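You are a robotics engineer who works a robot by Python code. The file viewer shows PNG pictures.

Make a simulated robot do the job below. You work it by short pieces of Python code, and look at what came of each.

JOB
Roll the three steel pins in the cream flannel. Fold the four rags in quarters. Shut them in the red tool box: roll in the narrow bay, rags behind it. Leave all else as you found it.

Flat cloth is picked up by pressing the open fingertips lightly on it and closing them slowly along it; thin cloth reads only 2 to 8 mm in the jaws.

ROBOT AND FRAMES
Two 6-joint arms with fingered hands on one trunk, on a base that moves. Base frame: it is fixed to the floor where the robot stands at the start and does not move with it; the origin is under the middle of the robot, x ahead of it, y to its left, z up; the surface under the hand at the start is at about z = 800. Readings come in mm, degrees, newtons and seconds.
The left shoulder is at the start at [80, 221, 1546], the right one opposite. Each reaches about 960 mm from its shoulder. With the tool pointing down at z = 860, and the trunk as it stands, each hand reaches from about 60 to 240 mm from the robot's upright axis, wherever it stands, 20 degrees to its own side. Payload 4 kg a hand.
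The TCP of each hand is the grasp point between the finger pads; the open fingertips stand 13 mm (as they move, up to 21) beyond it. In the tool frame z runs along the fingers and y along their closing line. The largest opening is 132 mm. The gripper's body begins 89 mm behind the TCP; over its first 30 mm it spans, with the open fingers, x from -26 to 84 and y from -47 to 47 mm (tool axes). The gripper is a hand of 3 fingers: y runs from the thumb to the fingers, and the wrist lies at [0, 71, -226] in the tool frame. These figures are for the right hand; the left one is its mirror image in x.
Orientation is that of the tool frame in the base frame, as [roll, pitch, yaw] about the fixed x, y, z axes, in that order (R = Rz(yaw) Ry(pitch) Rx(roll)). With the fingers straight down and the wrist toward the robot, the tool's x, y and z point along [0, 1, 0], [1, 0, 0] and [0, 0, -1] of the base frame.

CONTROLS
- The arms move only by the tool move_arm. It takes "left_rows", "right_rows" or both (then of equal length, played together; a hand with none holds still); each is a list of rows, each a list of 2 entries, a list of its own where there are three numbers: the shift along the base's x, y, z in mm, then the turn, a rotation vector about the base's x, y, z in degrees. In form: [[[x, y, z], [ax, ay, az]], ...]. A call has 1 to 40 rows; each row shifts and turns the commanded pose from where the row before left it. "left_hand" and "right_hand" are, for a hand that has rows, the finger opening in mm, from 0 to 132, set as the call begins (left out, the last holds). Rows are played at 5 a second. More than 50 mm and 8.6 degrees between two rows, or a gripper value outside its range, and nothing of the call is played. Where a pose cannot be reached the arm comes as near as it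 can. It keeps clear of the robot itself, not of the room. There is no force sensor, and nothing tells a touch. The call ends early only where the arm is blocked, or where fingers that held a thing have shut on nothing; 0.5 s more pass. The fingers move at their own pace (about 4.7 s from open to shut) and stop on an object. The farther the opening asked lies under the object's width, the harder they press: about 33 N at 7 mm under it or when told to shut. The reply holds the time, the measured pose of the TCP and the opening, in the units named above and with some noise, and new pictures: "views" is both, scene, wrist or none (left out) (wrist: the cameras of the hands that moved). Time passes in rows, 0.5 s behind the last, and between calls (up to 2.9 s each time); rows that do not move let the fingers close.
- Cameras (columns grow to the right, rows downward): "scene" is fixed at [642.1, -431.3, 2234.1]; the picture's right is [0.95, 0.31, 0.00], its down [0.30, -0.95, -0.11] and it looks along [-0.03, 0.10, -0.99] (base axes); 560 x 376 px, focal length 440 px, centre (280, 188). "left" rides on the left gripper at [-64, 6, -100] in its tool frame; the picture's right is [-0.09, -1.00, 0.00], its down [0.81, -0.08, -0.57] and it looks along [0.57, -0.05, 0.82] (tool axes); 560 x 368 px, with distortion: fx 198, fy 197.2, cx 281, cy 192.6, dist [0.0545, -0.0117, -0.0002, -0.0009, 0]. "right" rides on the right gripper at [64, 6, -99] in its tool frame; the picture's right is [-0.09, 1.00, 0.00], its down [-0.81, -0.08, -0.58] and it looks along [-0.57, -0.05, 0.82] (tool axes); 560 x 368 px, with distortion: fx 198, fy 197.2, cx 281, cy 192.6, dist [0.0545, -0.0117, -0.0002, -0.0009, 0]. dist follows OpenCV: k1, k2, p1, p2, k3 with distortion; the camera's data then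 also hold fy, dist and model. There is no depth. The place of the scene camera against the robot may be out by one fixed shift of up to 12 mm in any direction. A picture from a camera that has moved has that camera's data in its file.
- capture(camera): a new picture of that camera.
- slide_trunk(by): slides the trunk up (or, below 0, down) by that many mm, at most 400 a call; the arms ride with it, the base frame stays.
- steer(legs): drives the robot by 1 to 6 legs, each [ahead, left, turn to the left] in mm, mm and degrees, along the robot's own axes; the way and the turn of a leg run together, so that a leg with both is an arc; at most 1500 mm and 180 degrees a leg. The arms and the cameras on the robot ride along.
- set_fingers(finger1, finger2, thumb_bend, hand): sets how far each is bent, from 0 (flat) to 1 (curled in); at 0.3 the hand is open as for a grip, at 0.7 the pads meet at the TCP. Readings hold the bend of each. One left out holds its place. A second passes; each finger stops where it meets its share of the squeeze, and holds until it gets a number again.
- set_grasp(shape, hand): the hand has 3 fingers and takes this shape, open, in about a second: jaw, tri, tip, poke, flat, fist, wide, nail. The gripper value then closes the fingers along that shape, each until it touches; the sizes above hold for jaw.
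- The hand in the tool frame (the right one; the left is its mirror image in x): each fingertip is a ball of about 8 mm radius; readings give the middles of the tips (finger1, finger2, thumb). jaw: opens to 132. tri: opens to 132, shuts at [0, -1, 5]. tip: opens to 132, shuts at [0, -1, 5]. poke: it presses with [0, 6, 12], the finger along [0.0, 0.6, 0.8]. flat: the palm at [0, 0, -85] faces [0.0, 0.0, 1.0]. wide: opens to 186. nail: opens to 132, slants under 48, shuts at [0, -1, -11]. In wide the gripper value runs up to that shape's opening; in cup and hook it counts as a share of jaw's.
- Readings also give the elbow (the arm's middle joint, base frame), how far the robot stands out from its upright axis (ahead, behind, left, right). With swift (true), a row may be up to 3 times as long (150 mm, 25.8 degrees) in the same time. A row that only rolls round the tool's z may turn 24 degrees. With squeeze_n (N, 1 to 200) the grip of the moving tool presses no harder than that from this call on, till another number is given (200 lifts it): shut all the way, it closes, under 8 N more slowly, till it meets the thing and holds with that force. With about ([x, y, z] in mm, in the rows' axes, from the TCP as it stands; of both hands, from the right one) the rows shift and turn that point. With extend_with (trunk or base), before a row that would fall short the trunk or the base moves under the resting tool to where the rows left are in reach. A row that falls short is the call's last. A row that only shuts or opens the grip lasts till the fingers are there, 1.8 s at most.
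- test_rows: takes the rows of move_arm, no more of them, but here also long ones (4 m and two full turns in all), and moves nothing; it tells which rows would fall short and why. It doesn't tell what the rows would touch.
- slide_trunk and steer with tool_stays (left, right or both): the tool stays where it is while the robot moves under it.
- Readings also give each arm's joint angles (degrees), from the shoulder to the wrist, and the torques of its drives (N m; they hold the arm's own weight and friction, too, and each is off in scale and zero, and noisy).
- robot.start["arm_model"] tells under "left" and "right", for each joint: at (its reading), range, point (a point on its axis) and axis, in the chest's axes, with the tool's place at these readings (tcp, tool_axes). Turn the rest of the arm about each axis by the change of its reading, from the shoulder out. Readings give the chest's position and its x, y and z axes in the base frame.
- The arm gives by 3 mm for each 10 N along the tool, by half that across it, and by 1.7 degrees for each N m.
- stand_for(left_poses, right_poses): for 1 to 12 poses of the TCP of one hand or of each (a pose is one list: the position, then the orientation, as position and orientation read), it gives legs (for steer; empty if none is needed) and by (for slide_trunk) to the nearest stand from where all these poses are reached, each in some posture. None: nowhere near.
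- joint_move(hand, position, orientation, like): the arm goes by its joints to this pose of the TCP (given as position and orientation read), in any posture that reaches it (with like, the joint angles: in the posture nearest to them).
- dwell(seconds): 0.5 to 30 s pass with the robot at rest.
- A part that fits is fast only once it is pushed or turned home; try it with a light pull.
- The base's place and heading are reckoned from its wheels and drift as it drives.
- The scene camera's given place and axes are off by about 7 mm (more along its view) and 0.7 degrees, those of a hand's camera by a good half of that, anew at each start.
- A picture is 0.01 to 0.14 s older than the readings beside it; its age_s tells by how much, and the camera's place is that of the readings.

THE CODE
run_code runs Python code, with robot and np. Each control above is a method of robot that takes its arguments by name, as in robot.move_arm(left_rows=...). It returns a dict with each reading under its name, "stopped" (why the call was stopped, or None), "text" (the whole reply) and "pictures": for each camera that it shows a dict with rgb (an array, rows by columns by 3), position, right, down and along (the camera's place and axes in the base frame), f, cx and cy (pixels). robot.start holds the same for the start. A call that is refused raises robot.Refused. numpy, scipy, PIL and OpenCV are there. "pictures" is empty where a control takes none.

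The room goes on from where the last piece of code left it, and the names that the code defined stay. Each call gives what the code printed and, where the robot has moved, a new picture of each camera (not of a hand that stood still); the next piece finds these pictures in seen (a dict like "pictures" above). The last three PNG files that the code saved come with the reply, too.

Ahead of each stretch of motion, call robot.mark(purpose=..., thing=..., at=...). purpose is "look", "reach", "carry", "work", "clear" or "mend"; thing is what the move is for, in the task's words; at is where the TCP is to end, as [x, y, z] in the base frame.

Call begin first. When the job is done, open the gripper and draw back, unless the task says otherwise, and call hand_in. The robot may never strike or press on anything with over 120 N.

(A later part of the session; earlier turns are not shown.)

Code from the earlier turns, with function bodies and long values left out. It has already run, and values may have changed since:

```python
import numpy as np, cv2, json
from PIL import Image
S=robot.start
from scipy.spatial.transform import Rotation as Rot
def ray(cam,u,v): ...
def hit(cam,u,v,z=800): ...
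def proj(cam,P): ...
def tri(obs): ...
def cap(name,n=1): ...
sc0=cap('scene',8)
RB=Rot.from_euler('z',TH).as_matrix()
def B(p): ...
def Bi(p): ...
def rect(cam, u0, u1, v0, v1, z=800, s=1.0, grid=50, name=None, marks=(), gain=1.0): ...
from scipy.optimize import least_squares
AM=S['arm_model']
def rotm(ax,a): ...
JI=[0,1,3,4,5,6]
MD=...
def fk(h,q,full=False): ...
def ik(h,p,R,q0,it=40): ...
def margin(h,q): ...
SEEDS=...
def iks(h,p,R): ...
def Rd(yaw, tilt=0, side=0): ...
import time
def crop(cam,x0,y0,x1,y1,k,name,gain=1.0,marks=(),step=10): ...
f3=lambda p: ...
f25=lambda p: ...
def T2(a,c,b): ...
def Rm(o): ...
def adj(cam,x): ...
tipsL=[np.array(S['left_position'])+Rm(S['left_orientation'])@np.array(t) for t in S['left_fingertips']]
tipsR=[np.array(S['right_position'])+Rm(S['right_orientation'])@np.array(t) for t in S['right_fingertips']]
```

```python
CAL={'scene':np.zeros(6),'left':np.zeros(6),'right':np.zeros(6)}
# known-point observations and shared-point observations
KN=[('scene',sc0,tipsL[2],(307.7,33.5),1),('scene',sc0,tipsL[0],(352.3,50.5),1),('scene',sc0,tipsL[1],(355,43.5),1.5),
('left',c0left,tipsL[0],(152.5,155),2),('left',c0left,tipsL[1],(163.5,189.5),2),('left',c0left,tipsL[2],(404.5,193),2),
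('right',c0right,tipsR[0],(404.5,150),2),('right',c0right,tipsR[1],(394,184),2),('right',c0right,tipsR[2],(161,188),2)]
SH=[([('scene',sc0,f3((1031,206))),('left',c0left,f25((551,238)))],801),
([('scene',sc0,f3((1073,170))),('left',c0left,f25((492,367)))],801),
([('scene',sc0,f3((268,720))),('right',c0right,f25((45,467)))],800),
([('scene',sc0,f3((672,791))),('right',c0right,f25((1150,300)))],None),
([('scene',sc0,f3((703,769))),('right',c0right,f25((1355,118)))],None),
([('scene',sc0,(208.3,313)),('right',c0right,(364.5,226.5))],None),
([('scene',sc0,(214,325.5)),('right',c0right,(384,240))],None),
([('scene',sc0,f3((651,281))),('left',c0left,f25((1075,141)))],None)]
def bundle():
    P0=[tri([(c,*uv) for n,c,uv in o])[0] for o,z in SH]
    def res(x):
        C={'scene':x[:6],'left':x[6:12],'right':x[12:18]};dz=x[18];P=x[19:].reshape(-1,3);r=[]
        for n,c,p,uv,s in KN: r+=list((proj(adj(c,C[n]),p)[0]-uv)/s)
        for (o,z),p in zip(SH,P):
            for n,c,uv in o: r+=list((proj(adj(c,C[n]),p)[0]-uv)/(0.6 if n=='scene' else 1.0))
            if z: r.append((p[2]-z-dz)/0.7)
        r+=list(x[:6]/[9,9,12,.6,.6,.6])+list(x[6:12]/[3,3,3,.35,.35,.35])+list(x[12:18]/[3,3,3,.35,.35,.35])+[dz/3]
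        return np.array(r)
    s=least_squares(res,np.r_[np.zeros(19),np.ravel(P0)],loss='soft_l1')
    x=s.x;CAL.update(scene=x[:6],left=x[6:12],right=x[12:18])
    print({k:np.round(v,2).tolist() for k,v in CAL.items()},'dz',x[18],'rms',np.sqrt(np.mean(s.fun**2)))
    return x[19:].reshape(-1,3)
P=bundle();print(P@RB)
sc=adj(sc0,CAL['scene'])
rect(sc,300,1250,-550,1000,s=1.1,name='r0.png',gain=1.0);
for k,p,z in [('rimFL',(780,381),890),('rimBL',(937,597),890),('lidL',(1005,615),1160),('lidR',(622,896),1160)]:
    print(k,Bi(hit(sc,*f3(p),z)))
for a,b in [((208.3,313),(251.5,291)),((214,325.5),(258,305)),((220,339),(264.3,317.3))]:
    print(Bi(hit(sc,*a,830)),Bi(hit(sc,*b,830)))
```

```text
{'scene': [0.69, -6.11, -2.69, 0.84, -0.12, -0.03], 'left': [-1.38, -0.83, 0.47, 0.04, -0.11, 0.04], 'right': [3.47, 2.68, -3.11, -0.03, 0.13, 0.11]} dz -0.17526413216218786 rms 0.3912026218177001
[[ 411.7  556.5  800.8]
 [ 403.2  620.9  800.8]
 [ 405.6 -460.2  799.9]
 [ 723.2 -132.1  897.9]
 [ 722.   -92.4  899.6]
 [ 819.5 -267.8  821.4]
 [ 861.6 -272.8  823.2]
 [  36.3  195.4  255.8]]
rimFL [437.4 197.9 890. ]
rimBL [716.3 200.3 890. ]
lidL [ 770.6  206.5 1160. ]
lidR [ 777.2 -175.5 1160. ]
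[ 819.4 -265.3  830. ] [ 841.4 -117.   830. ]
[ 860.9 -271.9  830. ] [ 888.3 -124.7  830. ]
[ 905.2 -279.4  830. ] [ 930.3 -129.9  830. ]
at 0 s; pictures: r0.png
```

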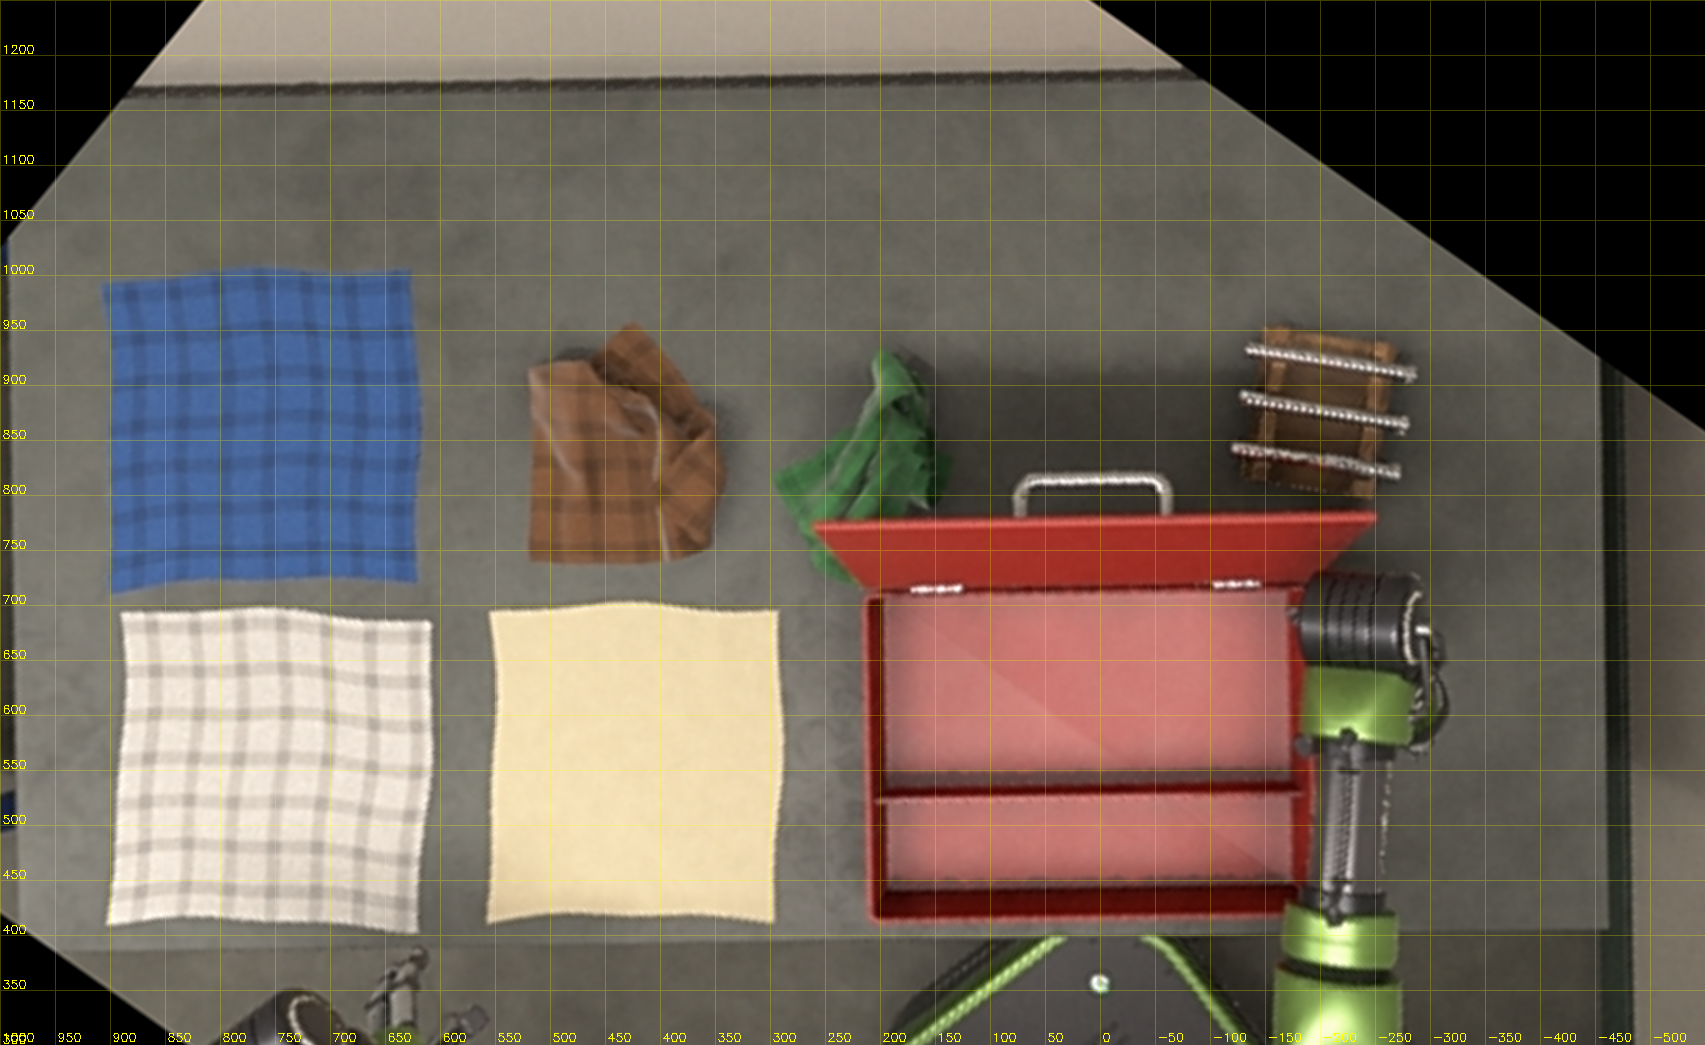

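```python
def Rz(a): return Rot.from_euler('z',a,degrees=True).as_matrix()
def to_chest(st,p,R):
    # st=(u,v,heading(bench),chest z)
    Q=Rz(st[2]);o=np.array([st[0],st[1],st[3]])+Q@np.array([4.7,-3,0])
    return Q.T@(np.array(p,float)-o),Q.T@R
def spheres(h,q,st):
    p,R,P,A=fk(h,q,True);Q=Rz(st[2]);o=np.array([st[0],st[1],st[3]])+Q@np.array([4.7,-3,0])
    sx=1 if h=='right' else -1;out=[]
    for t in np.linspace(0,1,5): out.append((P[1]+(P[2]-P[1])*t,65))
    for t in np.linspace(0,1,6): out.append((P[3]+(P[4]-P[3])*t,48))
    out.append((P[3],60));out.append((P[4],66))
    for l,r in [((0,35,-183),45),((0,0,-125),45),((0,25,-105),32),((0,-25,-105),32),((64*sx,6,-100),24),((35*sx,6,-115),20),((0,25,-55),28),((0,-25,-55),22),((0,0,-15),26)]:
        out.append((p+R@np.array(l,float),r))
    return np.array([o+Q@c for c,r in out]),np.array([r for c,r in out])
def dbox(C,lo,hi): return np.linalg.norm(np.maximum(0,np.maximum(lo-C,C-hi)),axis=1)
la=np.arctan2(53,267)
def clear(h,q,st):
    C,r=spheres(h,q,st)
    L=C-[722,0,898];L=np.stack([L[:,0]*np.cos(la)-L[:,2]*np.sin(la),L[:,1],L[:,0]*np.sin(la)+L[:,2]*np.cos(la)],1)
    d=np.minimum(dbox(L,np.array([-6,-178,0]),np.array([8,208,275])),dbox(L,np.array([0,-55,120]),np.array([75,75,160])))
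    d=np.minimum(d,dbox(C,np.array([435,-178,800]),np.array([722,203,892])))
    return (d-r).min()
for st in [(0,0,37.1,1400),(0,0,37.1,1300),(60,-60,37,1350),(90,0,0,1350),(90,-60,0,1350),(60,-60,20,1350),(90,60,0,1350)]:
  print(st)
  for side in (0,15,30):
    s=''
    for tilt in (0,-15,-30):
      for pin in [(830,-191,825),(918,-205,825)]:
        R=Rd(170.5,tilt,-side)
        o=iks('right',*to_chest(st,pin,R))
        s+=' | '+(','.join('m%d c%d'%(margin('right',q),clear('right',q,st)) for q in o) if o else '-')
    print('  side',side,s)
  for tilt in (0,-20):
    o=iks('right',*to_chest(st,(480,428,808),Rd(180,tilt,-15)));print('  place',tilt,[q.round() for q in o])
print(Rd(170.5,-15,-15).round(2).tolist())
```

```text
(0, 0, 37.1, 1400)
  side 0  | - | - | - | - | - | -
  side 15  | m0 c-7 | - | m2 c13 | - | - | -
  side 30  | m5 c46,m22 c46 | - | - | - | - | -
  place 0 [array([-30.,  27.,   0.,  60., -36., -62., -97.]), array([-30.,  27.,   0.,  60., 144.,  62.,  83.])]
  place -20 [array([ -22.,   34.,    0.,   50.,  -11.,  -62., -114.])]
(0, 0, 37.1, 1300)
  side 0  | - | - | - | - | - | -
  side 15  | - | m0 c7 | - | - | - | -
  side 30  | m15 c39 | m4 c52,m21 c52 | m15 c57 | - | - | -
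  place 0 [array([ -30.,   26.,    0.,   77.,  -32.,  -76., -107.]), array([-30.,  26.,   0.,  78., 148.,  76.,  73.])]
  place -20 [array([ -22.,   32.,    0.,   69.,  -10.,  -79., -118.])]
(60, -60, 37, 1350)
  side 0  | m3 c-64 | m3 c-33 | m1 c-30 | m1 c-25 | m0 c-27 | -
  side 15  | - | - | - | - | - | -
  side 30  | m12 c46 | m15 c60 | m13 c64 | m4 c64,m17 c64 | m14 c60 | -
  place 0 [array([-38.,  33.,   0.,  58., -37., -70., -93.]), array([-38.,  33.,   0.,  58., 143.,  70.,  87.])]
  place -20 [array([ -30.,   38.,    0.,   51.,  -14.,  -68., -107.])]
(90, 0, 0, 1350)
  side 0  | m8 c-64 | - | m6 c-30 | - | - | -
  side 15  | m3 c-7 | - | - | - | - | -
  side 30  | m11 c46 | - | m16 c68 | - | - | -
  place 0 [array([-68.,  51.,   0.,  25., -40., -54., -89.]), array([-68.,  51.,   0.,  25., 140.,  54.,  91.])]
  place -20 []
(90, -60, 0, 1350)
  side 0  | m15 c-64 | - | m13 c-27 | - | - | -
  side 15  | m10 c-7 | - | m4 c20 | - | - | -
  side 30  | m3 c46,m6 c46 | - | m13 c68 | - | - | -
  place 0 []
  place -20 []
(60, -60, 20, 1350)
  side 0  | m10 c-64 | m11 c-25 | m7 c-28 | - | - | -
  side 15  | m6 c-7 | m2 c23 | m2 c20 | - | - | -
  side 30  | m0 c46,m8 c46 | m15 c69 | m12 c68 | - | - | -
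  place 0 [array([-52.,  54.,   0.,  19., -43., -54., -82.]), array([-52.,  54.,   0.,  19., 137.,  54.,  98.])]
  place -20 []
(90, 60, 0, 1350)
  side 0  | m1 c-64 | - | m0 c-34 | - | - | -
  side 15  | - | - | - | - | - | -
  side 30  | m16 c46 | - | - | - | - | -
  place 0 [array([ -66.,   34.,    0.,   57.,  -34.,  -64., -101.]), array([-66.,  34.,   0.,  57., 146.,  64.,  79.])]
  place -20 [array([ -59.,   42.,    0.,   44.,  -11.,  -63., -116.])]
[[-0.16, -0.96, -0.21], [-0.95, 0.09, 0.29], [-0.26, 0.25, -0.93]]
at 0 s; pictures: none, as the robot has not moved
```

```python
res=[]
pinsG=[(828,-203,825),(872,-210,825),(916,-217,825)]
for u0,v0,hd in [(0,0,37.1),(30,-40,37.1),(40,-80,37.1),(60,-40,20),(60,-80,25),(40,-120,45),(90,-20,0)]:
  for cz in (1330,1260):
    st=(u0,v0,hd,cz);print(st)
    for pin,side,tilt in [(pinsG[0],18,-15),(pinsG[2],12,-15),(pinsG[2],18,-15)]:
        o=iks('right',*to_chest(st,pin,Rd(170.5,tilt,-side)))
        print('   ',pin[0],side,[(q[JI].round().astype(int).tolist(),int(clear('right',q,st))) for q in o])
    o=iks('right',*to_chest(st,(490,416,810),Rd(180,0,-18)));print('    place',[q[JI].round().astype(int).tolist() for q in o])
```

```text
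(0, 0, 37.1, 1330)
    828 18 [([50, 43, 48, -161, 67, -4], 31)]
    916 12 []
    916 18 []
    place [[-28, 23, 78, -31, -70, -105], [-28, 23, 78, 149, 70, 75]]
(0, 0, 37.1, 1260)
    828 18 [([50, 43, 60, -162, 78, 0], 29)]
    916 12 []
    916 18 []
    place [[-28, 25, 86, -29, -79, -111], [-28, 25, 86, 151, 79, 69]]
(30, -40, 37.1, 1330)
    828 18 [([47, 34, 63, -163, 72, 2], 35)]
    916 12 []
    916 18 []
    place [[-33, 27, 71, -34, -70, -100], [-33, 27, 71, 147, 70, 80]]
(30, -40, 37.1, 1260)
    828 18 [([47, 36, 72, -163, 83, 5], 28)]
    916 12 []
    916 18 [([47, 57, 34, -162, 65, -1], 36)]
    place [[-33, 29, 80, -32, -79, -106], [-33, 29, 80, 148, 79, 74]]
(40, -80, 37.1, 1330)
    828 18 []
    916 12 []
    916 18 [([44, 56, 23, -161, 54, -1], 45)]
    place [[-35, 34, 60, -35, -68, -95], [-35, 34, 60, 145, 68, 85]]
(40, -80, 37.1, 1260)
    828 18 [([44, 33, 77, 15, -83, -171], 30)]
    916 12 []
    916 18 [([44, 51, 44, -164, 69, 4], 44)]
    place [[-35, 34, 70, -33, -77, -102], [-35, 34, 70, 147, 77, 78]]
(60, -40, 20, 1330)
    828 18 []
    916 12 []
    916 18 []
    place [[-50, 38, 52, -35, -64, -95], [-50, 38, 52, 145, 64, 85]]
(60, -40, 20, 1260)
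    828 18 [([25, 37, 69, 14, -80, -171], 39)]
    916 12 []
    916 18 [([26, 62, 23, -163, 59, 3], 48)]
    place [[-50, 38, 64, -33, -74, -102], [-50, 38, 64, 147, 74, 78]]
(60, -80, 25, 1330)
    828 18 [([28, 33, 65, 14, -71, -170], 39)]
    916 12 []
    916 18 []
    place [[-47, 43, 43, -37, -62, -90], [-47, 43, 43, 143, 62, 90]]
(60, -80, 25, 1260)
    828 18 [([28, 34, 74, 13, -82, -168], 39)]
    916 12 [([26, 55, 38, 8, -67, -171], 34)]
    916 18 []
    place [[-47, 42, 57, -34, -72, -98], [-47, 42, 57, 146, 72, 81]]
(40, -120, 45, 1330)
    828 18 []
    916 12 []
    916 18 [([51, 48, 38, -163, 61, 3], 46)]
    place [[-29, 35, 58, -36, -68, -93], [-29, 35, 58, 144, 68, 87]]
(40, -120, 45, 1260)
    828 18 [([50, 30, 81, 14, -85, -170], 25)]
    916 12 []
    916 18 []
    place [[-29, 36, 68, -34, -77, -100], [-29, 36, 68, 146, 77, 80]]
(90, -20, 0, 1330)
    828 18 []
    916 12 []
    916 18 []
    place [[-67, 49, 33, -37, -55, -92], [-67, 48, 33, 143, 56, 88]]
(90, -20, 0, 1260)
    828 18 [([3, 45, 55, 14, -73, -170], 39)]
    916 12 []
    916 18 []
    place [[-67, 46, 50, -33, -67, -101], [-67, 46, 50, 147, 67, 79]]
at 0 s; pictures: none, as the robot has not moved
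```

```python
qs=[40,35,0,70,14,-80,-160]
for u0,v0,hd in [(40,-100,37.1),(40,-140,37.1),(50,-180,37.1),(60,-140,25)]:
  for cz in (1290,1230):
    st=(u0,v0,hd,cz);print(st)
    for pin,side,tilt in [(pinsG[0],18,-15),(pinsG[0],15,-15),(pinsG[0],15,-25),(pinsG[0],22,-5),(pinsG[1],15,-10),(pinsG[2],10,-10),(pinsG[2],15,-10)]:
        q,e=ik('right',*to_chest(st,pin,Rd(170.5,tilt,-side)),qs)
        print('   ',pin[0],side,tilt,q[JI].round().astype(int).tolist(),round(e),int(clear('right',q,st)))
    q,e=ik('right',*to_chest(st,(490,416,810),Rd(180,-5,-15)),[-30,30,0,70,-30,-70,-100]);print('    place',q[JI].round(),round(e))
```

```text
(40, -100, 37.1, 1290)
    828 18 -15 [42, 32, 74, 14, -79, -170] 0 39
    828 15 -15 [40, 32, 74, 11, -80, -170] 0 29
    828 15 -25 [41, 40, 61, 13, -84, -172] 0 36
    828 22 -5 [43, 25, 84, 16, -71, -169] 0 36
    872 15 -10 [41, 36, 67, 10, -71, -170] 0 33
    916 10 -10 [39, 46, 49, 5, -65, -171] 0 21
    916 15 -10 [41, 46, 50, 11, -64, -172] 2 36
    place [ -34.   41.   55.  -30.  -73. -101.] 0
(40, -100, 37.1, 1230)
    828 18 -15 [42, 34, 80, 14, -87, -168] 0 20
    828 15 -15 [40, 35, 80, 11, -88, -168] 0 17
    828 15 -25 [41, 41, 68, 13, -92, -170] 0 35
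    828 22 -5 [43, 27, 90, 16, -80, -167] 0 9
    872 15 -10 [41, 38, 73, 10, -80, -169] 0 30
    916 10 -10 [39, 47, 58, 5, -74, -170] 0 21
    916 15 -10 [41, 47, 58, 10, -73, -171] 0 36
    place [ -34.   42.   64.  -29.  -81. -106.] 0
(40, -140, 37.1, 1290)
    828 18 -15 [38, 31, 74, 12, -78, -166] 0 39
    828 15 -15 [36, 32, 74, 9, -79, -166] 0 29
    828 15 -25 [37, 39, 61, 12, -83, -168] 0 42
    828 22 -5 [38, 24, 84, 14, -70, -165] 0 36
    872 15 -10 [37, 36, 67, 8, -71, -167] 0 39
    916 10 -10 [36, 46, 50, 3, -65, -167] 0 29
    916 15 -10 [37, 45, 50, 9, -64, -168] 0 45
    place [-35.  51.  36. -32. -66. -95.] 0
(40, -140, 37.1, 1230)
    828 18 -15 [38, 34, 81, 12, -87, -165] 0 39
    828 15 -15 [36, 34, 80, 9, -87, -165] 0 29
    828 15 -25 [37, 41, 68, 12, -92, -166] 0 42
    828 22 -5 [38, 27, 90, 13, -79, -163] 0 32
    872 15 -10 [37, 38, 74, 8, -79, -165] 0 39
    916 10 -10 [36, 47, 58, 3, -74, -166] 0 29
    916 15 -10 [37, 46, 59, 8, -73, -167] 0 45
    place [ -35.   50.   48.  -30.  -75. -101.] 0
(50, -180, 37.1, 1290)
    828 18 -15 [33, 30, 77, 10, -78, -162] 0 39
    828 15 -15 [32, 31, 77, 7, -79, -162] 0 29
    828 15 -25 [33, 38, 64, 11, -84, -164] 0 48
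    828 22 -5 [34, 23, 87, 11, -70, -160] 0 36
    872 15 -10 [33, 35, 70, 6, -72, -162] 0 45
    916 10 -10 [32, 44, 53, 1, -66, -163] 0 38
    916 15 -10 [34, 43, 54, 7, -65, -164] 0 54
    place [-37.  63.  15. -33. -58. -89.] 166
(50, -180, 37.1, 1230)
    828 18 -15 [33, 33, 83, 10, -87, -161] 0 39
    828 15 -15 [32, 33, 83, 7, -88, -161] 0 29
    828 15 -25 [33, 40, 71, 11, -92, -163] 0 48
    828 22 -5 [34, 26, 93, 10, -79, -159] 0 36
    872 15 -10 [33, 37, 76, 6, -80, -161] 0 45
    916 10 -10 [32, 46, 61, 1, -75, -163] 0 38
    916 15 -10 [34, 44, 62, 6, -74, -163] 0 53
    place [-37.  65.  19. -33. -64. -91.] 0
(60, -140, 25, 1290)
    828 18 -15 [22, 34, 71, 11, -76, -163] 0 39
    828 15 -15 [20, 34, 70, 7, -77, -163] 0 29
    828 15 -25 [21, 42, 56, 11, -80, -165] 0 47
    828 22 -5 [22, 26, 81, 11, -69, -161] 0 36
    872 15 -10 [21, 39, 63, 6, -69, -163] 0 45
    916 10 -10 [20, 50, 43, 1, -61, -163] 0 37
    916 15 -10 [22, 49, 44, 7, -60, -165] 0 53
    place [-47.  55.  31. -30. -64. -96.] 27
(60, -140, 25, 1230)
    828 18 -15 [22, 36, 77, 10, -84, -161] 0 39
    828 15 -15 [20, 36, 77, 7, -85, -161] 0 29
    828 15 -25 [21, 43, 64, 11, -89, -163] 0 47
    828 22 -5 [22, 29, 88, 10, -77, -159] 0 36
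    872 15 -10 [21, 40, 70, 6, -77, -162] 0 44
    916 10 -10 [20, 50, 52, 1, -71, -163] 0 37
    916 15 -10 [22, 49, 54, 7, -70, -164] 0 53
    place [-47.  73.   3. -35. -56. -88.] 4
at 0 s; pictures: none, as the robot has not moved
```

```python
from scipy.interpolate import CubicSpline, PchipInterpolator
from scipy.spatial.transform import RotationSpline, Slerp
ST=dict(S)   # last readings
CMD={}
LOG=[]
def pose(h,r=None):
    r=r or ST;return Bi(r[h+'_position']),RB.T@Rm(r[h+'_orientation'])
def sync(hs=('left','right')):
    for h in hs: CMD[h]=pose(h)
sync()
def stand(r=None):
    r=r or ST;x,y,hd=r['robot x, y, heading'];p=Bi([x,y,0]);return (p[0],p[1],hd+37.1,r['chest position'][2])
def ang(R):
    # yaw,tilt,side as in Rd
    M=Rd(0).T@R;a=Rot.from_matrix(M).as_euler('xyz',degrees=True);return np.array([-a[2],a[0],a[1]])
def upd(r,show=True):
    ST.update({k:v for k,v in r.items() if k!='pictures'})
    for h in ('left','right'):
        if h+'_width' in r: LOG.append((h,r[h+'_shape'],r[h+'_width'],r[h+'_bend'],r[h+'_fingertips']))
    if r.get('stopped'): print('STOPPED:',r['stopped'])
    if show: report()
    return r
def report(hs=('left','right')):
    for h in hs:
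        p,R=pose(h);print(h[0].upper(),'p',p,'d',p-CMD[h][0],'ypr',ang(R),'w',ST[h+'_width'],'q',np.array(ST[h+'_joint angles'])[JI].round().astype(int))
    print('t',ST['time_s'],'stand',np.round(stand(),1))
def dense(P0,way,n=400):
    Ps=[P0]+[(np.array(p,float),R) for p,R in way]
    d=[0]
    for (a,Ra),(b,Rb) in zip(Ps[:-1],Ps[1:]):
        d.append(d[-1]+max(np.linalg.norm(b-a),5*np.degrees(Rot.from_matrix(Rb@Ra.T).magnitude()),1e-3))
    return Ps,np.array(d)
def plan(ways,step=40,rstep=7.5,n=None,ease=True,start=None):
    # ways: {hand:[(p,R),...]} same number of via points are passed together
    D={h:dense((start or CMD)[h],w) for h,w in ways.items()}
    same=len({len(w) for w in ways.values()})==1
    if same:
        dd=np.r_[0,np.cumsum(np.max([np.diff(D[h][1]) for h in D],0))]
        D={h:(D[h][0],dd) for h in D}
    s=np.linspace(0,1,600);F={};cost=np.zeros(599)
    for h,(Ps,d) in D.items():
        d=d/d[-1];fp=PchipInterpolator(d,np.array([p for p,R in Ps]))
        Rs=Rot.from_matrix(np.array([R for p,R in Ps]));Q=Rs.as_quat()
        for i in range(1,len(Q)):
            if Q[i]@Q[i-1]<0:Q[i]*=-1
        fq=PchipInterpolator(d,Q);F[h]=(fp,fq)
        r=Rot.from_quat(fq(s))
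        cost=np.maximum(cost,np.maximum(np.linalg.norm(np.diff(fp(s),axis=0),axis=1)/step,np.degrees((r[1:]*r[:-1].inv()).magnitude())/rstep))
    c=np.r_[0,np.cumsum(cost+1e-9)];L=c[-1]
    if n is None: n=max(1,int(np.ceil(L+(1.6 if ease and L>1 else 0))))
    w=np.ones(n)
    if ease and n>=3:
        w[0]=.45;w[-1]=.3
        if n>=5:w[1]=.9;w[-2]=.75
    t=np.cumsum(w)/w.sum()*L;si=np.interp(t,c,s)
    return {h:[(F[h][0](x),Rot.from_quat(F[h][1](x)).as_matrix()) for x in si] for h in F}
def check(pl,st=None,q0=None,verbose=False):
    st=st or stand();out={}
    for h,ps in pl.items():
        q=np.array((q0 or {}).get(h,ST[h+'_joint angles']),float);mm=999;cc=999;ee=0;jump=0
        for p,R in ps:
            qn,e=ik(h,*to_chest(st,p,R),q);jump=max(jump,abs(qn-q).max());q=qn
            m=margin(h,q);c=clear(h,q,st);mm=min(mm,m);cc=min(cc,c);ee=max(ee,e)
            if verbose: print('  ',p,ang(R),q[JI].round(),round(e),round(c))
        print('check',h,len(ps),'rows margin %.0f clear %.0f err %.1f jump %.0f'%(mm,cc,ee,jump),'end',q[JI].round());out[h]=q
    return out
def rows_of(h,ps):
    p0,R0=CMD[h];rows=[]
    for p,R in ps:
        rows.append([B(p-p0).tolist(),B(np.degrees(Rot.from_matrix(R@R0.T).as_rotvec())).tolist()]);p0,R0=p,R
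    return rows
def play(pl,grip=None,show=True,**kw):
    n=len(next(iter(pl.values())))
    for i in range(0,n,40):
        a=dict(kw)
        for h,ps in pl.items():
            a[h+'_rows']=rows_of(h,ps[i:i+40])
            if grip and h in grip and i==0:a[h+'_hand']=grip[h]
        r=robot.move_arm(**a)
        for h,ps in pl.items(): CMD[h]=ps[i:i+40][-1]
        upd(r,False)
        if r['stopped']: print(r['text'][:600]);sync(pl.keys());break
    if show: report(pl.keys())
    return r
def mark(purpose,thing,p): robot.mark(purpose=purpose,thing=thing,at=B(p).round(1).tolist())
def C(name,n=1): return adj(cap(name,n),CAL[name])
def ScC(n=4): return C('scene',n)
print(stand(),ang(CMD['left'][1]),ang(CMD['right'][1]))
wayR=[((625,-235,950),Rd(5,-12,0)),((615,-215,985),Rd(-80,-10,-5)),((630,-200,1000),Rd(-150,-12,-12))]
wayL=[((330,530,950),Rd(75,-12,0)),((300,540,1000),Rd(130,-10,0)),((280,560,1030),Rd(170,-10,0))]
pl=plan({'right':wayR,'left':wayL});qq=check(pl,verbose=True)
```

```text
(np.float64(-1.5060119529126619), np.float64(1.4939638542093954), 36.9, 1546.3) [37.1  0.2  0.1] [37.1  0.1  0.1]
   [ 643.3 -216.9  923.5] [34.8 -1.1 -0.1] [  43.   20.   67.  -27. -115.  -46.] 3 1
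   [ 639.6 -221.2  928.3] [30.  -3.6 -0.5] [  44.   18.   70.  -24. -115.  -43.] 12 14
   [ 635.5 -225.8  933.6] [24.6 -6.3 -0.7] [  46.   16.   74.  -21. -115.  -39.] 20 29
   [ 631.5 -230.   938.9] [18.8 -8.7 -0.7] [  48.   15.   78.  -18. -115.  -34.] 28 45
   [ 627.9 -233.4  944.3] [ 12.5 -10.8  -0.4] [  49.   13.   81.  -14. -115.  -29.] 37 59
   [ 625.1 -235.   949.7] [  5.4 -12.   -0. ] [  50.   12.   83.  -10. -115.  -22.] 49 69
   [ 623.3 -234.6  954.4] [ -2.  -12.2   0.3] [  50.   12.   85.   -6. -115.  -14.] 62 70
   [ 621.8 -233.6  958.4] [ -9.4 -12.1   0.4] [  51.   12.   86.   -2. -115.   -5.] 72 70
   [ 620.6 -232.3  962. ] [-16.8 -11.8   0.3] [  51.   12.   87.    2. -115.    3.] 79 69
   [ 619.4 -230.6  965.3] [-24.2 -11.4   0. ] [  51.   12.   87.    6. -115.   12.] 82 61
   [ 618.4 -228.8  968.3] [-31.6 -11.   -0.4] [  51.   12.   88.   10. -115.   21.] 82 54
   [ 617.6 -226.8  971.1] [-38.9 -10.6  -0.9] [  51.   12.   88.   14. -115.   30.] 77 47
   [ 616.8 -224.7  973.8] [-46.3 -10.3  -1.5] [  51.   12.   88.   17. -115.   39.] 70 43
   [ 616.2 -222.5  976.4] [-53.6 -10.   -2.2] [  51.   12.   88.   20. -115.   48.] 59 39
   [ 615.6 -220.3  978.9] [-61.   -9.8  -3. ] [  51.   12.   88.   23. -115.   56.] 47 38
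   [ 615.3 -218.2  981.3] [-68.3  -9.8  -3.8] [  51.   12.   89.   25. -115.   64.] 33 38
   [ 615.  -216.1  983.7] [-75.7  -9.9  -4.6] [  51.   12.   89.   27. -115.   72.] 17 39
   [ 615.  -214.2  985.9] [-83.1 -10.1  -5.3] [  51.   12.   90.   29. -115.   79.] 0 42
   [ 615.5 -212.5  988.1] [-90.5 -10.3  -6. ] [  51.   12.   90.   30. -112.   87.] 0 42
   [ 616.4 -210.8  990.1] [-97.9 -10.4  -6.7] [  51.   12.   90.   30. -110.   94.] 0 42
   [ 617.6 -209.1  992. ] [-105.2  -10.5   -7.4] [  52.   12.   90.   31. -107.  100.] 0 45
   [ 619.2 -207.5  993.7] [-112.6  -10.5   -8.1] [  52.   12.   90.   31. -104.  107.] 0 50
   [ 621.  -205.9  995.3] [-120.   -10.6   -8.9] [  52.   12.   91.   31. -101.  114.] 0 56
   [ 623.  -204.4  996.7] [-127.4  -10.8   -9.7] [ 52.  12.  91.  31. -99. 120.] 0 58
   [ 625.2 -202.9  998. ] [-134.8  -11.1  -10.5] [ 53.  12.  91.  30. -96. 127.] 0 52
   [ 627.5 -201.4  999. ] [-142.2  -11.5  -11.2] [ 53.  12.  91.  29. -93. 133.] 0 47
   [ 629.3 -200.4  999.7] [-147.8  -11.8  -11.8] [ 53.  12.  91.  28. -91. 138.] 0 44
   [ 630. -200. 1000.] [-150.  -12.  -12.] [ 53.  12.  91.  28. -91. 140.] 0 43
check right 28 rows margin 0 clear 1 err 82.2 jump 9 end [ 53.  12.  91.  28. -91. 140.]
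   [344.5 536.3 923. ] [40.2 -1.   0.4] [   0.   39.   35.    2. -113.    3.] 0 294
   [342.1 534.8 927.5] [46.4 -3.5  0.9] [   1.   34.   45.    5. -115.   10.] 3 296
   [339.4 533.2 932.6] [53.3 -6.2  1.2] [   1.   30.   53.    8. -115.   17.] 8 299
   [336.6 531.7 937.9] [60.3 -8.8  1.1] [   1.   27.   60.   11. -115.   25.] 6 302
   [333.6 530.5 943.6] [ 67.4 -10.9   0.7] [   2.   24.   65.   14. -115.   32.] 0 306
   [330.2 530.  949.7] [ 74.6 -12.    0. ] [   2.   22.   69.   17. -114.   40.] 0 309
   [326.9 530.1 955.5] [ 81.2 -12.   -0.6] [   3.   21.   72.   20. -113.   46.] 0 311
   [323.9 530.5 960.6] [ 86.9 -11.9  -0.9] [   3.   20.   74.   22. -112.   52.] 0 312
   [321.2 531.1 965.3] [ 92.1 -11.7  -1.1] [   4.   20.   76.   24. -111.   57.] 0 315
   [318.6 531.8 969.7] [ 96.9 -11.5  -1.1] [   4.   19.   77.   26. -110.   62.] 0 317
   [316.1 532.6 973.9] [101.4 -11.2  -1.1] [   5.   19.   78.   27. -110.   66.] 0 320
   [313.7 533.5 978. ] [105.8 -11.   -1. ] [   5.   18.   80.   28. -109.   70.] 0 323
   [311.3 534.5 981.9] [110.1 -10.8  -0.8] [   5.   18.   81.   29. -108.   74.] 0 326
   [308.8 535.5 985.9] [114.4 -10.6  -0.6] [   6.   18.   82.   29. -107.   78.] 0 330
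   [306.4 536.7 989.8] [118.7 -10.4  -0.4] [   6.   17.   83.   30. -106.   82.] 0 333
   [304.  537.9 993.7] [123.  -10.2  -0.2] [   7.   17.   84.   30. -105.   86.] 0 337
   [301.5 539.2 997.7] [127.4 -10.1  -0. ] [   7.   17.   85.   31. -103.   90.] 0 342
   [ 298.9  540.6 1001.7] [131.9 -10.    0. ] [   7.   16.   86.   31. -102.   94.] 0 346
   [ 296.5  542.2 1005.5] [136.3  -9.9   0.1] [   8.   16.   87.   31. -101.   98.] 0 351
   [ 294.1  544.  1009.1] [140.7  -9.8   0.1] [   8.   16.   88.   30. -100.  102.] 0 356
   [ 291.9  546.  1012.6] [145.1  -9.8   0.1] [  8.  15.  89.  30. -98. 106.] 0 362
   [ 289.7  548.1 1015.9] [149.4  -9.8   0.1] [  9.  15.  90.  29. -97. 110.] 0 367
   [ 287.6  550.4 1019.1] [153.7  -9.8   0.1] [  9.  15.  91.  29. -96. 113.] 0 372
   [ 285.6  552.7 1022. ] [157.9  -9.9   0.1] [  9.  15.  92.  28. -94. 117.] 0 378
   [ 283.6  555.1 1024.8] [162.   -9.9   0.1] [ 10.  14.  93.  27. -93. 120.] 0 383
   [ 281.8  557.5 1027.4] [165.9  -9.9   0.1] [ 10.  14.  93.  26. -92. 124.] 0 387
   [ 280.5  559.3 1029.3] [168.9 -10.    0. ] [ 10.  14.  94.  25. -91. 126.] 0 390
   [ 280.  560. 1030.] [170. -10.   0.] [ 10.  14.  94.  25. -91. 127.] 0 391
check left 28 rows margin 0 clear 294 err 7.9 jump 10 end [ 10.  14.  94.  25. -91. 127.]
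at 0 s; pictures: none, as the robot has not moved
```

```python
def fkb(h,q,st=None):
    st=st or stand();p,R=fk(h,q);Q=Rz(st[2]);o=np.array([st[0],st[1],st[3]])+Q@np.array([4.7,-3,0])
    return o+Q@p,Q@R
for h in CMD: print(fkb(h,ST[h+'_joint angles'])[0]-CMD[h][0])
wayR=[((632,-215,950),Rd(58,6,0)),((630,-200,985),Rd(110,0,-10)),((650,-185,1000),Rd(160,-12,-15))]
wayL=[((330,545,965),Rd(18,10,0)),((250,600,1060),Rd(-45,18,8)),((150,640,1120),Rd(-95,0,8))]
pl=plan({'right':wayR,'left':wayL});qq=check(pl,verbose=True)
stA=(25,-125,36.9,1270)
for cz in (1546,1450,1350,1270):
    st=stA[:3]+(cz,);q,e=ik('right',*to_chest(st,(675,-310,1000),wayR[-1][1]),qq['right']);print(cz,q[JI].round(),e,clear('right',q,st))
```

```text
[ 0.  -1.5  2.8]
[-2.6 -2.5  2.8]
   [ 642.8 -214.8  925.7] [40.2  1.3 -0. ] [  41.   20.   66.  -31. -115.  -51.] 0 -2
   [ 638.  -214.9  935. ] [46.3  3.5 -0.2] [  40.   19.   69.  -35. -115.  -57.] 0 4
   [ 633.4 -215.   944.7] [53.3  5.5 -0.2] [  38.   17.   72.  -40. -114.  -64.] 0 13
   [ 631.8 -214.9  952.2] [60.3  6.   0.1] [  38.   16.   76.  -43. -112.  -70.] 0 23
   [ 631.4 -214.3  958. ] [66.6  5.6 -0.3] [  37.   14.   80.  -44. -109.  -76.] 0 36
   [ 631.  -213.1  962.9] [72.6  4.9 -1.2] [  37.   12.   84.  -45. -105.  -80.] 0 50
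   [ 630.7 -211.5  967.1] [78.3  4.1 -2.6] [  36.    9.   88.  -45. -102.  -84.] 0 66
   [ 630.5 -209.7  971. ] [83.9  3.3 -4.2] [ 36.   7.  91. -44. -97. -88.] 0 73
   [ 630.3 -207.6  974.5] [89.6  2.5 -5.9] [ 37.   4.  95. -43. -93. -92.] 0 76
   [ 630.1 -205.4  977.7] [95.3  1.7 -7.6] [ 37.   2.  98. -41. -88. -96.] 0 78
   [ 630.  -203.1  980.8] [101.2   1.   -9. ] [  38.    0.  101.  -38.  -84. -101.] 0 81
   [ 630.  -200.8  983.9] [107.5   0.3  -9.9] [  39.   -1.  103.  -35.  -80. -107.] 0 83
   [ 630.2 -198.7  986.8] [114.2  -0.6 -10.1] [  41.   -2.  104.  -31.  -76. -114.] 0 83
   [ 631.5 -196.6  989.5] [120.8  -1.7 -10.5] [  42.   -2.  105.  -26.  -73. -122.] 0 81
   [ 633.7 -194.6  992. ] [127.3  -3.1 -10.9] [  44.   -1.  105.  -20.  -71. -130.] 0 79
   [ 636.4 -192.6  994.1] [133.9  -4.7 -11.6] [  46.   -1.  105.  -13.  -70. -139.] 0 76
   [ 639.5 -190.7  996. ] [140.4  -6.4 -12.3] [  48.    1.  104.   -7.  -70. -147.] 0 73
   [ 642.9 -188.8  997.6] [147.   -8.2 -13.1] [  49.    2.  102.   -0.  -71. -156.] 0 67
   [ 646.3 -186.9  998.9] [153.4 -10.  -14. ] [  51.    5.  100.    5.  -72. -163.] 0 59
   [ 649.  -185.5  999.7] [158.1 -11.4 -14.7] [  51.    6.   98.    9.  -74. -169.] 0 52
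   [ 650. -185. 1000.] [160. -12. -15.] [  51.    7.   97.   11.  -75. -171.] 0 50
check right 21 rows margin 0 clear -2 err 0.0 jump 9 end [  51.    7.   97.   11.  -75. -171.]
   [343.9 537.9 927.3] [34.4  1.9  0.1] [  -0.   44.   26.   -2. -112.   -2.] 0 297
   [339.9 539.8 940.3] [29.1  5.4 -0.1] [  -1.   49.   18.   -6. -112.   -7.] 0 304
   [334.4 542.6 955.2] [22.6  8.7 -0.3] [  -1.   52.   13.  -10. -113.  -13.] 1 312
   [327.6 546.4 969.7] [15.6 10.4  0.3] [  -2.   46.   28.  -17. -115.  -21.] 41 320
   [320.2 551.2 982.6] [ 8.5 11.5  1.5] [  -3.   41.   38.  -25. -115.  -31.] 69 329
   [312.4 556.8 994.4] [ 1.3 12.5  2.7] [  -4.   38.   47.  -33. -115.  -40.] 78 339
   [ 304.2  562.9 1005.3] [-5.8 13.5  4. ] [  -5.   34.   54.  -41. -115.  -49.] 74 350
   [ 295.6  569.5 1015.7] [-13.   14.5   5.2] [  -5.   31.   61.  -47. -115.  -58.] 60 362
   [ 286.5  576.4 1025.9] [-20.3  15.6   6.2] [  -6.   27.   68.  -53. -115.  -66.] 38 371
   [ 276.7  583.4 1035.9] [-27.6  16.5   7.1] [  -5.   23.   75.  -57. -115.  -74.] 10 372
   [ 266.1  590.5 1045.9] [-34.9  17.3   7.7] [  -5.   20.   82.  -60. -112.  -81.] 0 375
   [ 254.6  597.5 1056.1] [-42.2  17.9   8. ] [  -4.   16.   88.  -61. -106.  -88.] 0 383
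   [ 242.2  604.  1066.4] [-49.5  17.9   7.9] [  -3.   13.   95.  -60. -100.  -95.] 0 393
   [ 229.3  610.1 1076. ] [-56.6  17.    7.5] [  -0.   10.  101.  -57.  -95. -103.] 0 407
   [ 216.3  615.9 1084.8] [-63.5  15.3   7. ] [   3.    8.  106.  -52.  -90. -111.] 0 422
   [ 203.2  621.2 1093. ] [-70.1  13.    6.7] [   7.    6.  110.  -45.  -85. -120.] 0 437
   [ 190.   626.3 1100.5] [-76.5  10.2   6.5] [  11.    5.  114.  -37.  -83. -129.] 0 452
   [ 176.9  631.  1107.4] [-82.8   7.    6.7] [  16.    5.  116.  -28.  -82. -139.] 0 466
   [ 163.7  635.5 1113.8] [-88.8   3.7   7.1] [  21.    6.  117.  -18.  -82. -148.] 0 481
   [ 153.9  638.7 1118.3] [-93.2   1.1   7.7] [  24.    7.  117.  -11.  -84. -154.] 0 488
   [ 150.  640. 1120.] [-95.   0.   8.] [  26.    8.  117.   -9.  -85. -157.] 0 489
check left 21 rows margin 0 clear 297 err 77.9 jump 15 end [  26.    8.  117.   -9.  -85. -157.]
1546 [  51.    7.   97.   11.  -75. -171.] 0.006180214914918908 123.68730542918667
1450 [  51.   11.  109.   10.  -90. -168.] 0.00015582533748448226 123.68202682569009
1350 [  51.   19.  117.   11. -106. -165.] 0.02496635489694469 109.20027986461147
1270 [  51.   28.  120.   12. -115. -162.] 17.54190137114002 79.42801609624533
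at 0 s; pictures: none, as the robot has not moved
```

```python
def jway(h,qs,k=4):
    q0=np.array(ST[h+'_joint angles'],float);Q=np.array([q0]+[np.insert(np.array(q,float),2,0) for q in qs])
    f=PchipInterpolator(np.arange(len(Q)),Q);p0,R0=fkb(h,q0);dp=CMD[h][0]-p0
    return [(fkb(h,f(t))[0]+dp,fkb(h,f(t))[1]) for t in np.linspace(0,len(qs),k*len(qs)+1)[1:]]
wayL=jway('left',[[2,33,52,-20,-104,-45],[10,18,92,-30,-88,-125]],3)
wayR=[((634,-220,952),Rd(58,0,0)),((635,-205,985),Rd(110,0,-10)),((660,-180,1000),Rd(155,-5,-15))]
pl=plan({'right':wayR,'left':wayL});qq=check(pl,verbose=True)
stA=(25,-125,36.9,1310)
for cz in (1546,1450,1350,1310):
    st=stA[:3]+(cz,);q,e=ik('right',*to_chest(st,(685,-305,1000),wayR[-1][1]),qq['right']);print(cz,q[JI].round(),e,clear('right',q,st))
st0={'right':(np.array([685,-305,1000.]),wayR[-1][1])}
w=[((780,-290,950),Rd(166,-12,-17)),((828,-222,890),Rd(170.5,-15,-17)),((828,-203,825),Rd(170.5,-15,-17))]
p1=plan({'right':w},start=st0);q1=check(p1,stA,{'right':q},True)
w=[((828,-222,890),Rd(170.5,-15,-17)),((770,-310,930),Rd(170,-8,-17)),((640,-260,965),Rd(172,0,-15)),((560,0,960),Rd(176,8,-15)),((500,300,940),Rd(180,5,-15)),((490,416,860),Rd(180,0,-15)),((490,416,812),Rd(180,0,-15))]
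p2=plan({'right':w},start={'right':p1['right'][-1]});check(p2,stA,q1,True);
```

```text
[ 642.8 -216.   926.7] [40.4  0.1  0.1] [  42.   20.   67.  -30. -115.  -51.] 0 2
   [ 638.2 -218.2  937.5] [47.1  0.1  0.1] [  41.   18.   72.  -33. -114.  -59.] 0 14
   [ 634.6 -219.8  948. ] [54.5  0.   0. ] [  41.   15.   77.  -36. -112.  -67.] 0 27
   [ 634.  -219.9  955.6] [61.8 -0.1 -0.2] [  41.   14.   81.  -38. -109.  -73.] 0 37
   [ 634.  -218.9  961.7] [69.1 -0.4 -1.2] [  40.   12.   84.  -39. -105.  -79.] 0 51
   [ 634.1 -217.3  967. ] [76.3 -0.6 -2.9] [  40.    9.   88.  -40. -101.  -85.] 0 67
   [ 634.2 -215.2  971.5] [83.4 -0.8 -4.8] [ 39.   7.  92. -40. -96. -90.] 0 76
   [ 634.4 -212.7  975.5] [90.5 -0.7 -6.8] [ 39.   4.  96. -39. -91. -95.] 0 78
   [ 634.6 -210.   979.2] [97.7 -0.5 -8.6] [  40.    2.   99.  -37.  -86. -100.] 0 80
   [ 634.8 -207.   982.7] [105.1  -0.2  -9.7] [  40.    0.  101.  -35.  -81. -106.] 0 80
   [ 635.2 -204.1  986. ] [112.3   0.  -10. ] [  41.   -1.  103.  -32.  -77. -112.] 0 79
   [ 636.9 -200.8  989.1] [119.3  -0.2 -10.2] [  42.   -1.  104.  -28.  -73. -120.] 0 77
   [ 640.1 -197.1  992. ] [126.6  -0.9 -10.7] [  43.   -1.  105.  -23.  -70. -128.] 0 74
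   [ 644.4 -193.1  994.5] [133.7  -1.8 -11.4] [  45.   -1.  105.  -17.  -68. -136.] 0 69
   [ 649.2 -188.9  996.7] [140.7  -2.9 -12.4] [  46.    0.  104.  -10.  -67. -145.] 0 64
   [ 654.4 -184.7  998.5] [147.7  -4.  -13.6] [  48.    2.  103.   -3.  -66. -154.] 0 58
   [ 658.4 -181.3  999.6] [152.9  -4.7 -14.6] [  49.    3.  102.    3.  -67. -160.] 0 50
   [ 660. -180. 1000.] [155.  -5. -15.] [  49.    3.  101.    5.  -67. -163.] 0 47
check right 18 rows margin 0 clear 2 err 0.0 jump 9 end [  49.    3.  101.    5.  -67. -163.]
   [346.3 543.8 921.2] [34.3 -1.   0.4] [   0.   41.   30.   -2. -111.   -3.] 0 297
   [348.  556.  922.9] [28.6 -3.3  0.8] [   0.   40.   34.   -6. -110.   -9.] 0 304
   [350.8 567.5 925.9] [21.9 -5.6  1. ] [   1.   39.   37.  -10. -109.  -16.] 0 312
   [354.5 577.4 930.7] [15.  -7.9  1. ] [   1.   37.   41.  -13. -107.  -23.] 0 321
   [357.  584.5 936.1] [ 8.1 -9.8  1. ] [   1.   36.   44.  -16. -106.  -31.] 0 331
   [358.8 589.6 942.1] [  1.4 -11.5   1.1] [   2.   34.   48.  -18. -105.  -38.] 0 340
   [359.5 594.  948.6] [ -5.1 -12.8   1.3] [   2.   33.   51.  -20. -103.  -45.] 0 350
   [358.1 597.8 955.8] [-11.7 -13.8   1.6] [   3.   32.   55.  -22. -102.  -53.] 0 361
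   [354.6 601.3 963.9] [-18.6 -14.6   2. ] [   3.   30.   58.  -23. -100.  -60.] 0 374
   [349.9 605.3 972.9] [-25.7 -14.8   2.8] [  4.  29.  62. -24. -99. -68.] 0 389
   [342.  609.6 982.9] [-33.  -14.4   3.6] [  5.  27.  66. -26. -97. -76.] 0 405
   [330.9 614.2 993.4] [-40.4 -13.5   4.2] [  6.  26.  71. -27. -96. -85.] 0 414
   [ 318.3  619.  1004.6] [-47.6 -12.4   4.6] [  7.  24.  75. -28. -94. -93.] 0 418
   [ 305.1  623.9 1016. ] [-54.4 -11.    4.7] [   8.   23.   79.  -28.  -92. -101.] 0 423
   [ 290.4  628.9 1027.6] [-61.   -8.8   4.3] [   8.   21.   83.  -29.  -91. -109.] 0 428
   [ 274.4  634.  1039.4] [-67.3  -6.2   3.5] [   9.   20.   87.  -29.  -89. -117.] 0 432
   [ 261.5  637.9 1048.5] [-72.   -4.1   2.5] [  10.   19.   90.  -30.  -88. -123.] 0 436
   [ 256.2  639.5 1052.2] [-73.9  -3.3   2.1] [  10.   18.   91.  -30.  -87. -125.] 0 437
check left 18 rows margin 4 clear 297 err 0.0 jump 8 end [  10.   18.   91.  -30.  -87. -125.]
1546 [  49.    3.  101.    5.  -67. -163.] 0.006735280467825434 115.52627775017436
1450 [  49.    7.  113.    4.  -83. -161.] 0.00015720088784694413 115.52033969304739
1350 [  49.   16.  121.    4.  -99. -160.] 0.028115683748100487 104.05958654186247
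1310 [  49.   20.  123.    5. -106. -160.] 5.164491246280941e-05 80.37146578636728
   [ 701.1 -304.6  993.8] [156.9  -6.2 -15.3] [  49.   22.  119.    6. -104. -161.] 0 82
   [ 732.4 -301.7  980. ] [160.7  -8.6 -16.1] [  49.   25.  110.   10. -101. -163.] 0 88
   [ 765.  -294.9  961.3] [164.4 -11.  -16.8] [  48.   29.   99.   12.  -97. -166.] 0 97
   [ 792.8 -281.3  939.5] [167.3 -12.8 -17.1] [  46.   32.   90.   14.  -93. -168.] 0 93
   [ 813.6 -255.2  921. ] [169.2 -14.1 -17. ] [  44.   35.   82.   13.  -89. -169.] 0 77
   [ 827.  -227.8  898.4] [170.4 -14.9 -17. ] [  41.   36.   76.   13.  -85. -169.] 0 54
   [ 828.  -211.4  864.2] [170.5 -15.  -17. ] [  39.   35.   72.   12.  -80. -168.] 0 41
   [ 828.  -204.6  836.3] [170.5 -15.  -17. ] [  39.   34.   69.   12.  -76. -168.] 0 37
   [ 828. -203.  825.] [170.5 -15.  -17. ] [  38.   34.   67.   12.  -74. -169.] 0 36
check right 9 rows margin 3 clear 36 err 0.0 jump 10 end [  38.   34.   67.   12.  -74. -169.]
   [ 828.  -205.2  842.5] [170.5 -15.  -17. ] [  39.   34.   70.   12.  -77. -168.] 0 37
   [ 828.  -214.6  876.3] [170.5 -15.  -17. ] [  39.   35.   73.   12.  -82. -168.] 0 43
   [ 822.9 -240.7  902.7] [170.4 -14.3 -17. ] [  42.   35.   78.   13.  -86. -169.] 0 65
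   [ 806.6 -274.2  914.3] [170.1 -12.1 -17.1] [  46.   33.   84.   14.  -88. -171.] 0 92
   [ 783.5 -303.9  924.3] [169.9  -9.4 -17.1] [  49.   29.   92.   16.  -90. -172.] 5 99
   [ 748.8 -307.5  938.3] [170.3  -6.4 -16.7] [  50.   24.  103.   16.  -93. -172.] 4 89
   [ 712.7 -297.6  949.7] [170.8  -4.2 -16.1] [  50.   19.  113.   15.  -96. -172.] 0 82
   [ 677.4 -283.6  958.9] [171.3  -2.3 -15.5] [  49.   14.  122.   14.  -98. -171.] 0 83
   [ 644.3 -264.   964.8] [171.9  -0.3 -15. ] [  46.    9.  130.   13.  -99. -169.] 0 92
   [ 621.4 -232.6  964.8] [172.5   1.7 -14.9] [  41.    5.  136.    9.  -98. -167.] 0 79
   [ 606.5 -196.5  964.3] [173.2   3.4 -14.9] [  35.    1.  139.    4.  -96. -163.] 0 64
   [ 595.3 -159.   963.7] [173.8   4.8 -14.9] [  27.   -1.  141.   -1.  -94. -158.] 0 60
   [ 586.1 -121.   963. ] [174.3   6.  -14.9] [  19.   -1.  141.   -7.  -93. -153.] 0 59
   [577.9 -82.8 962.1] [174.9   6.9 -15. ] [  11.   -1.  140.  -13.  -92. -148.] 0 59
   [570.  -44.5 961.2] [175.4   7.6 -15. ] [   3.    0.  139.  -19.  -92. -144.] 0 58
   [561.5  -6.3 960.2] [175.9   8.  -15. ] [  -4.    2.  136.  -24.  -93. -140.] 0 57
   [552.3  31.7 959. ] [176.4   8.  -15. ] [ -10.    4.  133.  -27.  -94. -136.] 0 55
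   [543.3  69.7 957.7] [177.    7.9 -15. ] [ -15.    7.  129.  -30.  -94. -133.] 0 54
   [534.6 107.8 956.2] [177.6   7.7 -14.9] [ -19.   10.  124.  -33.  -95. -130.] 0 53
   [526.3 145.9 954.3] [178.2   7.3 -14.9] [ -23.   14.  119.  -34.  -95. -127.] 0 51
   [518.5 184.2 951.9] [178.8   6.9 -14.9] [ -26.   18.  113.  -35.  -94. -124.] 0 48
   [511.3 222.5 948.9] [179.3   6.4 -14.9] [ -29.   21.  107.  -36.  -93. -121.] 0 47
   [505.1 260.9 945. ] [179.7   5.7 -15. ] [ -31.   25.  100.  -37.  -92. -118.] 0 60
   [500.1 299.4 940.1] [180.   5. -15.] [ -33.   30.   92.  -37.  -90. -115.] 0 86
   [496.4 336.8 929.5] [-179.9    3.8  -15. ] [ -34.   34.   82.  -36.  -87. -111.] 0 102
   [493.4 371.7 912.3] [-179.9    2.3  -15. ] [ -35.   39.   71.  -35.  -83. -107.] 0 105
   [491.  402.3 888.3] [-180.     0.7  -15. ] [ -35.   44.   59.  -35.  -77. -102.] 0 111
   [490.  416.  853.1] [-180.    0.  -15.] [-35.  47.  48. -36. -71. -98.] 0 108
   [490.  416.  823.7] [-180.    0.  -15.] [-35.  47.  42. -37. -67. -94.] 0 102
   [490. 416. 812.] [-180.    0.  -15.] [-35.  48.  39. -37. -65. -92.] 0 101
check right 30 rows margin 0 clear 37 err 5.2 jump 13 end [-35.  48.  39. -37. -65. -92.]
at 0 s; pictures: none, as the robot has not moved
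```

```python
mark('reach','first steel pin',(685,-305,1000))
t0=time.time()
r=play(pl,grip={'right':34,'left':40})
print('wall',time.time()-t0)
d=Rz(-36.9)@np.array([26,-126,0.])
r=upd(robot.steer(legs=[[float(d[0]),float(d[1]),0]]));sync()
print('wall',time.time()-t0)
```

```text
R p [ 658.4 -179.7 1000.4] d [-1.6  0.3  0.4] ypr [155.1  -5.  -15.2] w 32.5 q [  50    3  102    6  -67 -163]
L p [ 254.6  638.9 1053. ] d [-1.6 -0.7  0.8] ypr [-73.9  -3.3   2.2] w 40.2 q [  10   18   92  -30  -88 -125]
t 4.8 stand [  -1.5    1.5   36.9 1546.3]
wall 1.9303829669952393
L p [ 281.2  515.3 1052.3] d [  25.  -124.2    0.1] ypr [-74.   -3.4   1.9] w 40.2 q [  10   18   92  -30  -88 -125]
R p [ 683.4 -305.1 1001.4] d [  23.4 -125.1    1.4] ypr [155.   -5.  -15.1] w 32.5 q [  50    3  102    6  -67 -163]
t 6.9 stand [  25.  -121.8   36.8 1546.3]
wall 2.998337984085083
at 7 s; pictures: scene, right, left
```

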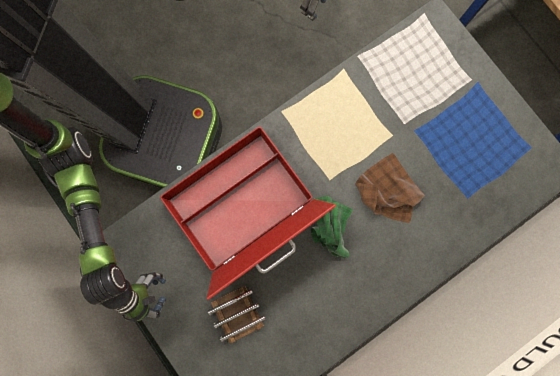

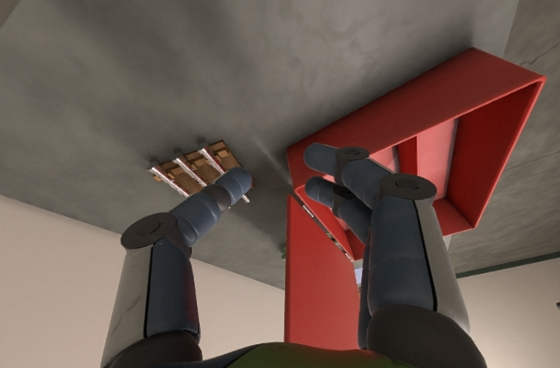

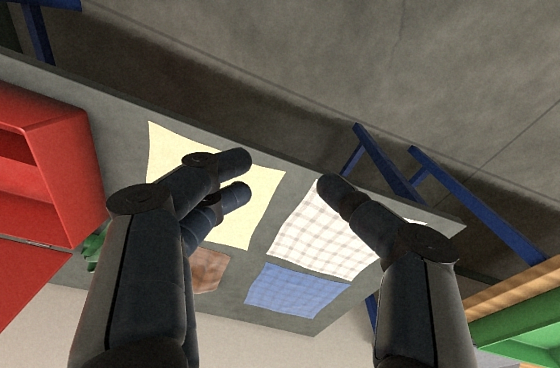

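```python
c1R=cap('right',4);c1L=cap('left',4);sc1=cap('scene',4);ST1=dict(ST)
print(ST['right_fingertips'],ST['left_fingertips'],ST['right_bend'])
mark('reach','first steel pin',(828,-222,890))
r=upd(robot.slide_trunk(by=-236,tool_stays='right'));sync()
w=[((780,-285,950),Rd(165,-12,-17)),((828,-222,890),Rd(170.5,-15,-17))]
pl=plan({'right':w});check(pl)
r=play(pl)
c2R=cap('right',4);c2L=cap('left',4);sc2=cap('scene',4);ST2=dict(ST)
crop(c2R,130,60,430,260,4,'a.png',1.3,step=20)
crop(c1R,130,100,330,240,6,'b.png',1.3,step=10);
```

```text
[[12.0, 23.6, 4.9], [-11.8, 24.9, 5.3], [-0.1, -26.4, 4.3]] [[-12.4, 28.1, 6.1], [11.6, 28.4, 5.1], [0.1, -29.6, 3.9]] [0.6, 0.6, 0.6]
L p [281.4 513.5 817.4] d [   0.2   -1.8 -234.9] ypr [-74.   -3.3   1.9] w 40.2 q [  10   18   92  -30  -88 -125]
R p [ 683.2 -306.9 1001.3] d [-0.2 -1.8 -0.1] ypr [154.9  -5.  -15.2] w 32.5 q [  50   20  124    5 -106 -160]
t 11.2 stand [  25.  -121.8   36.8 1310.5]
check right 7 rows margin 3 clear 49 err 0.0 jump 10 end [  40.   36.   74.   13.  -83. -169.]
R p [ 827.9 -222.3  889.5] d [-0.1 -0.3 -0.5] ypr [170.4 -15.2 -17. ] w 32.9 q [  40   36   75   13  -84 -168]
t 13.2 stand [  25.  -121.8   36.8 1310.5]
at 13 s; pictures: scene, right, left, a.png, b.png
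```

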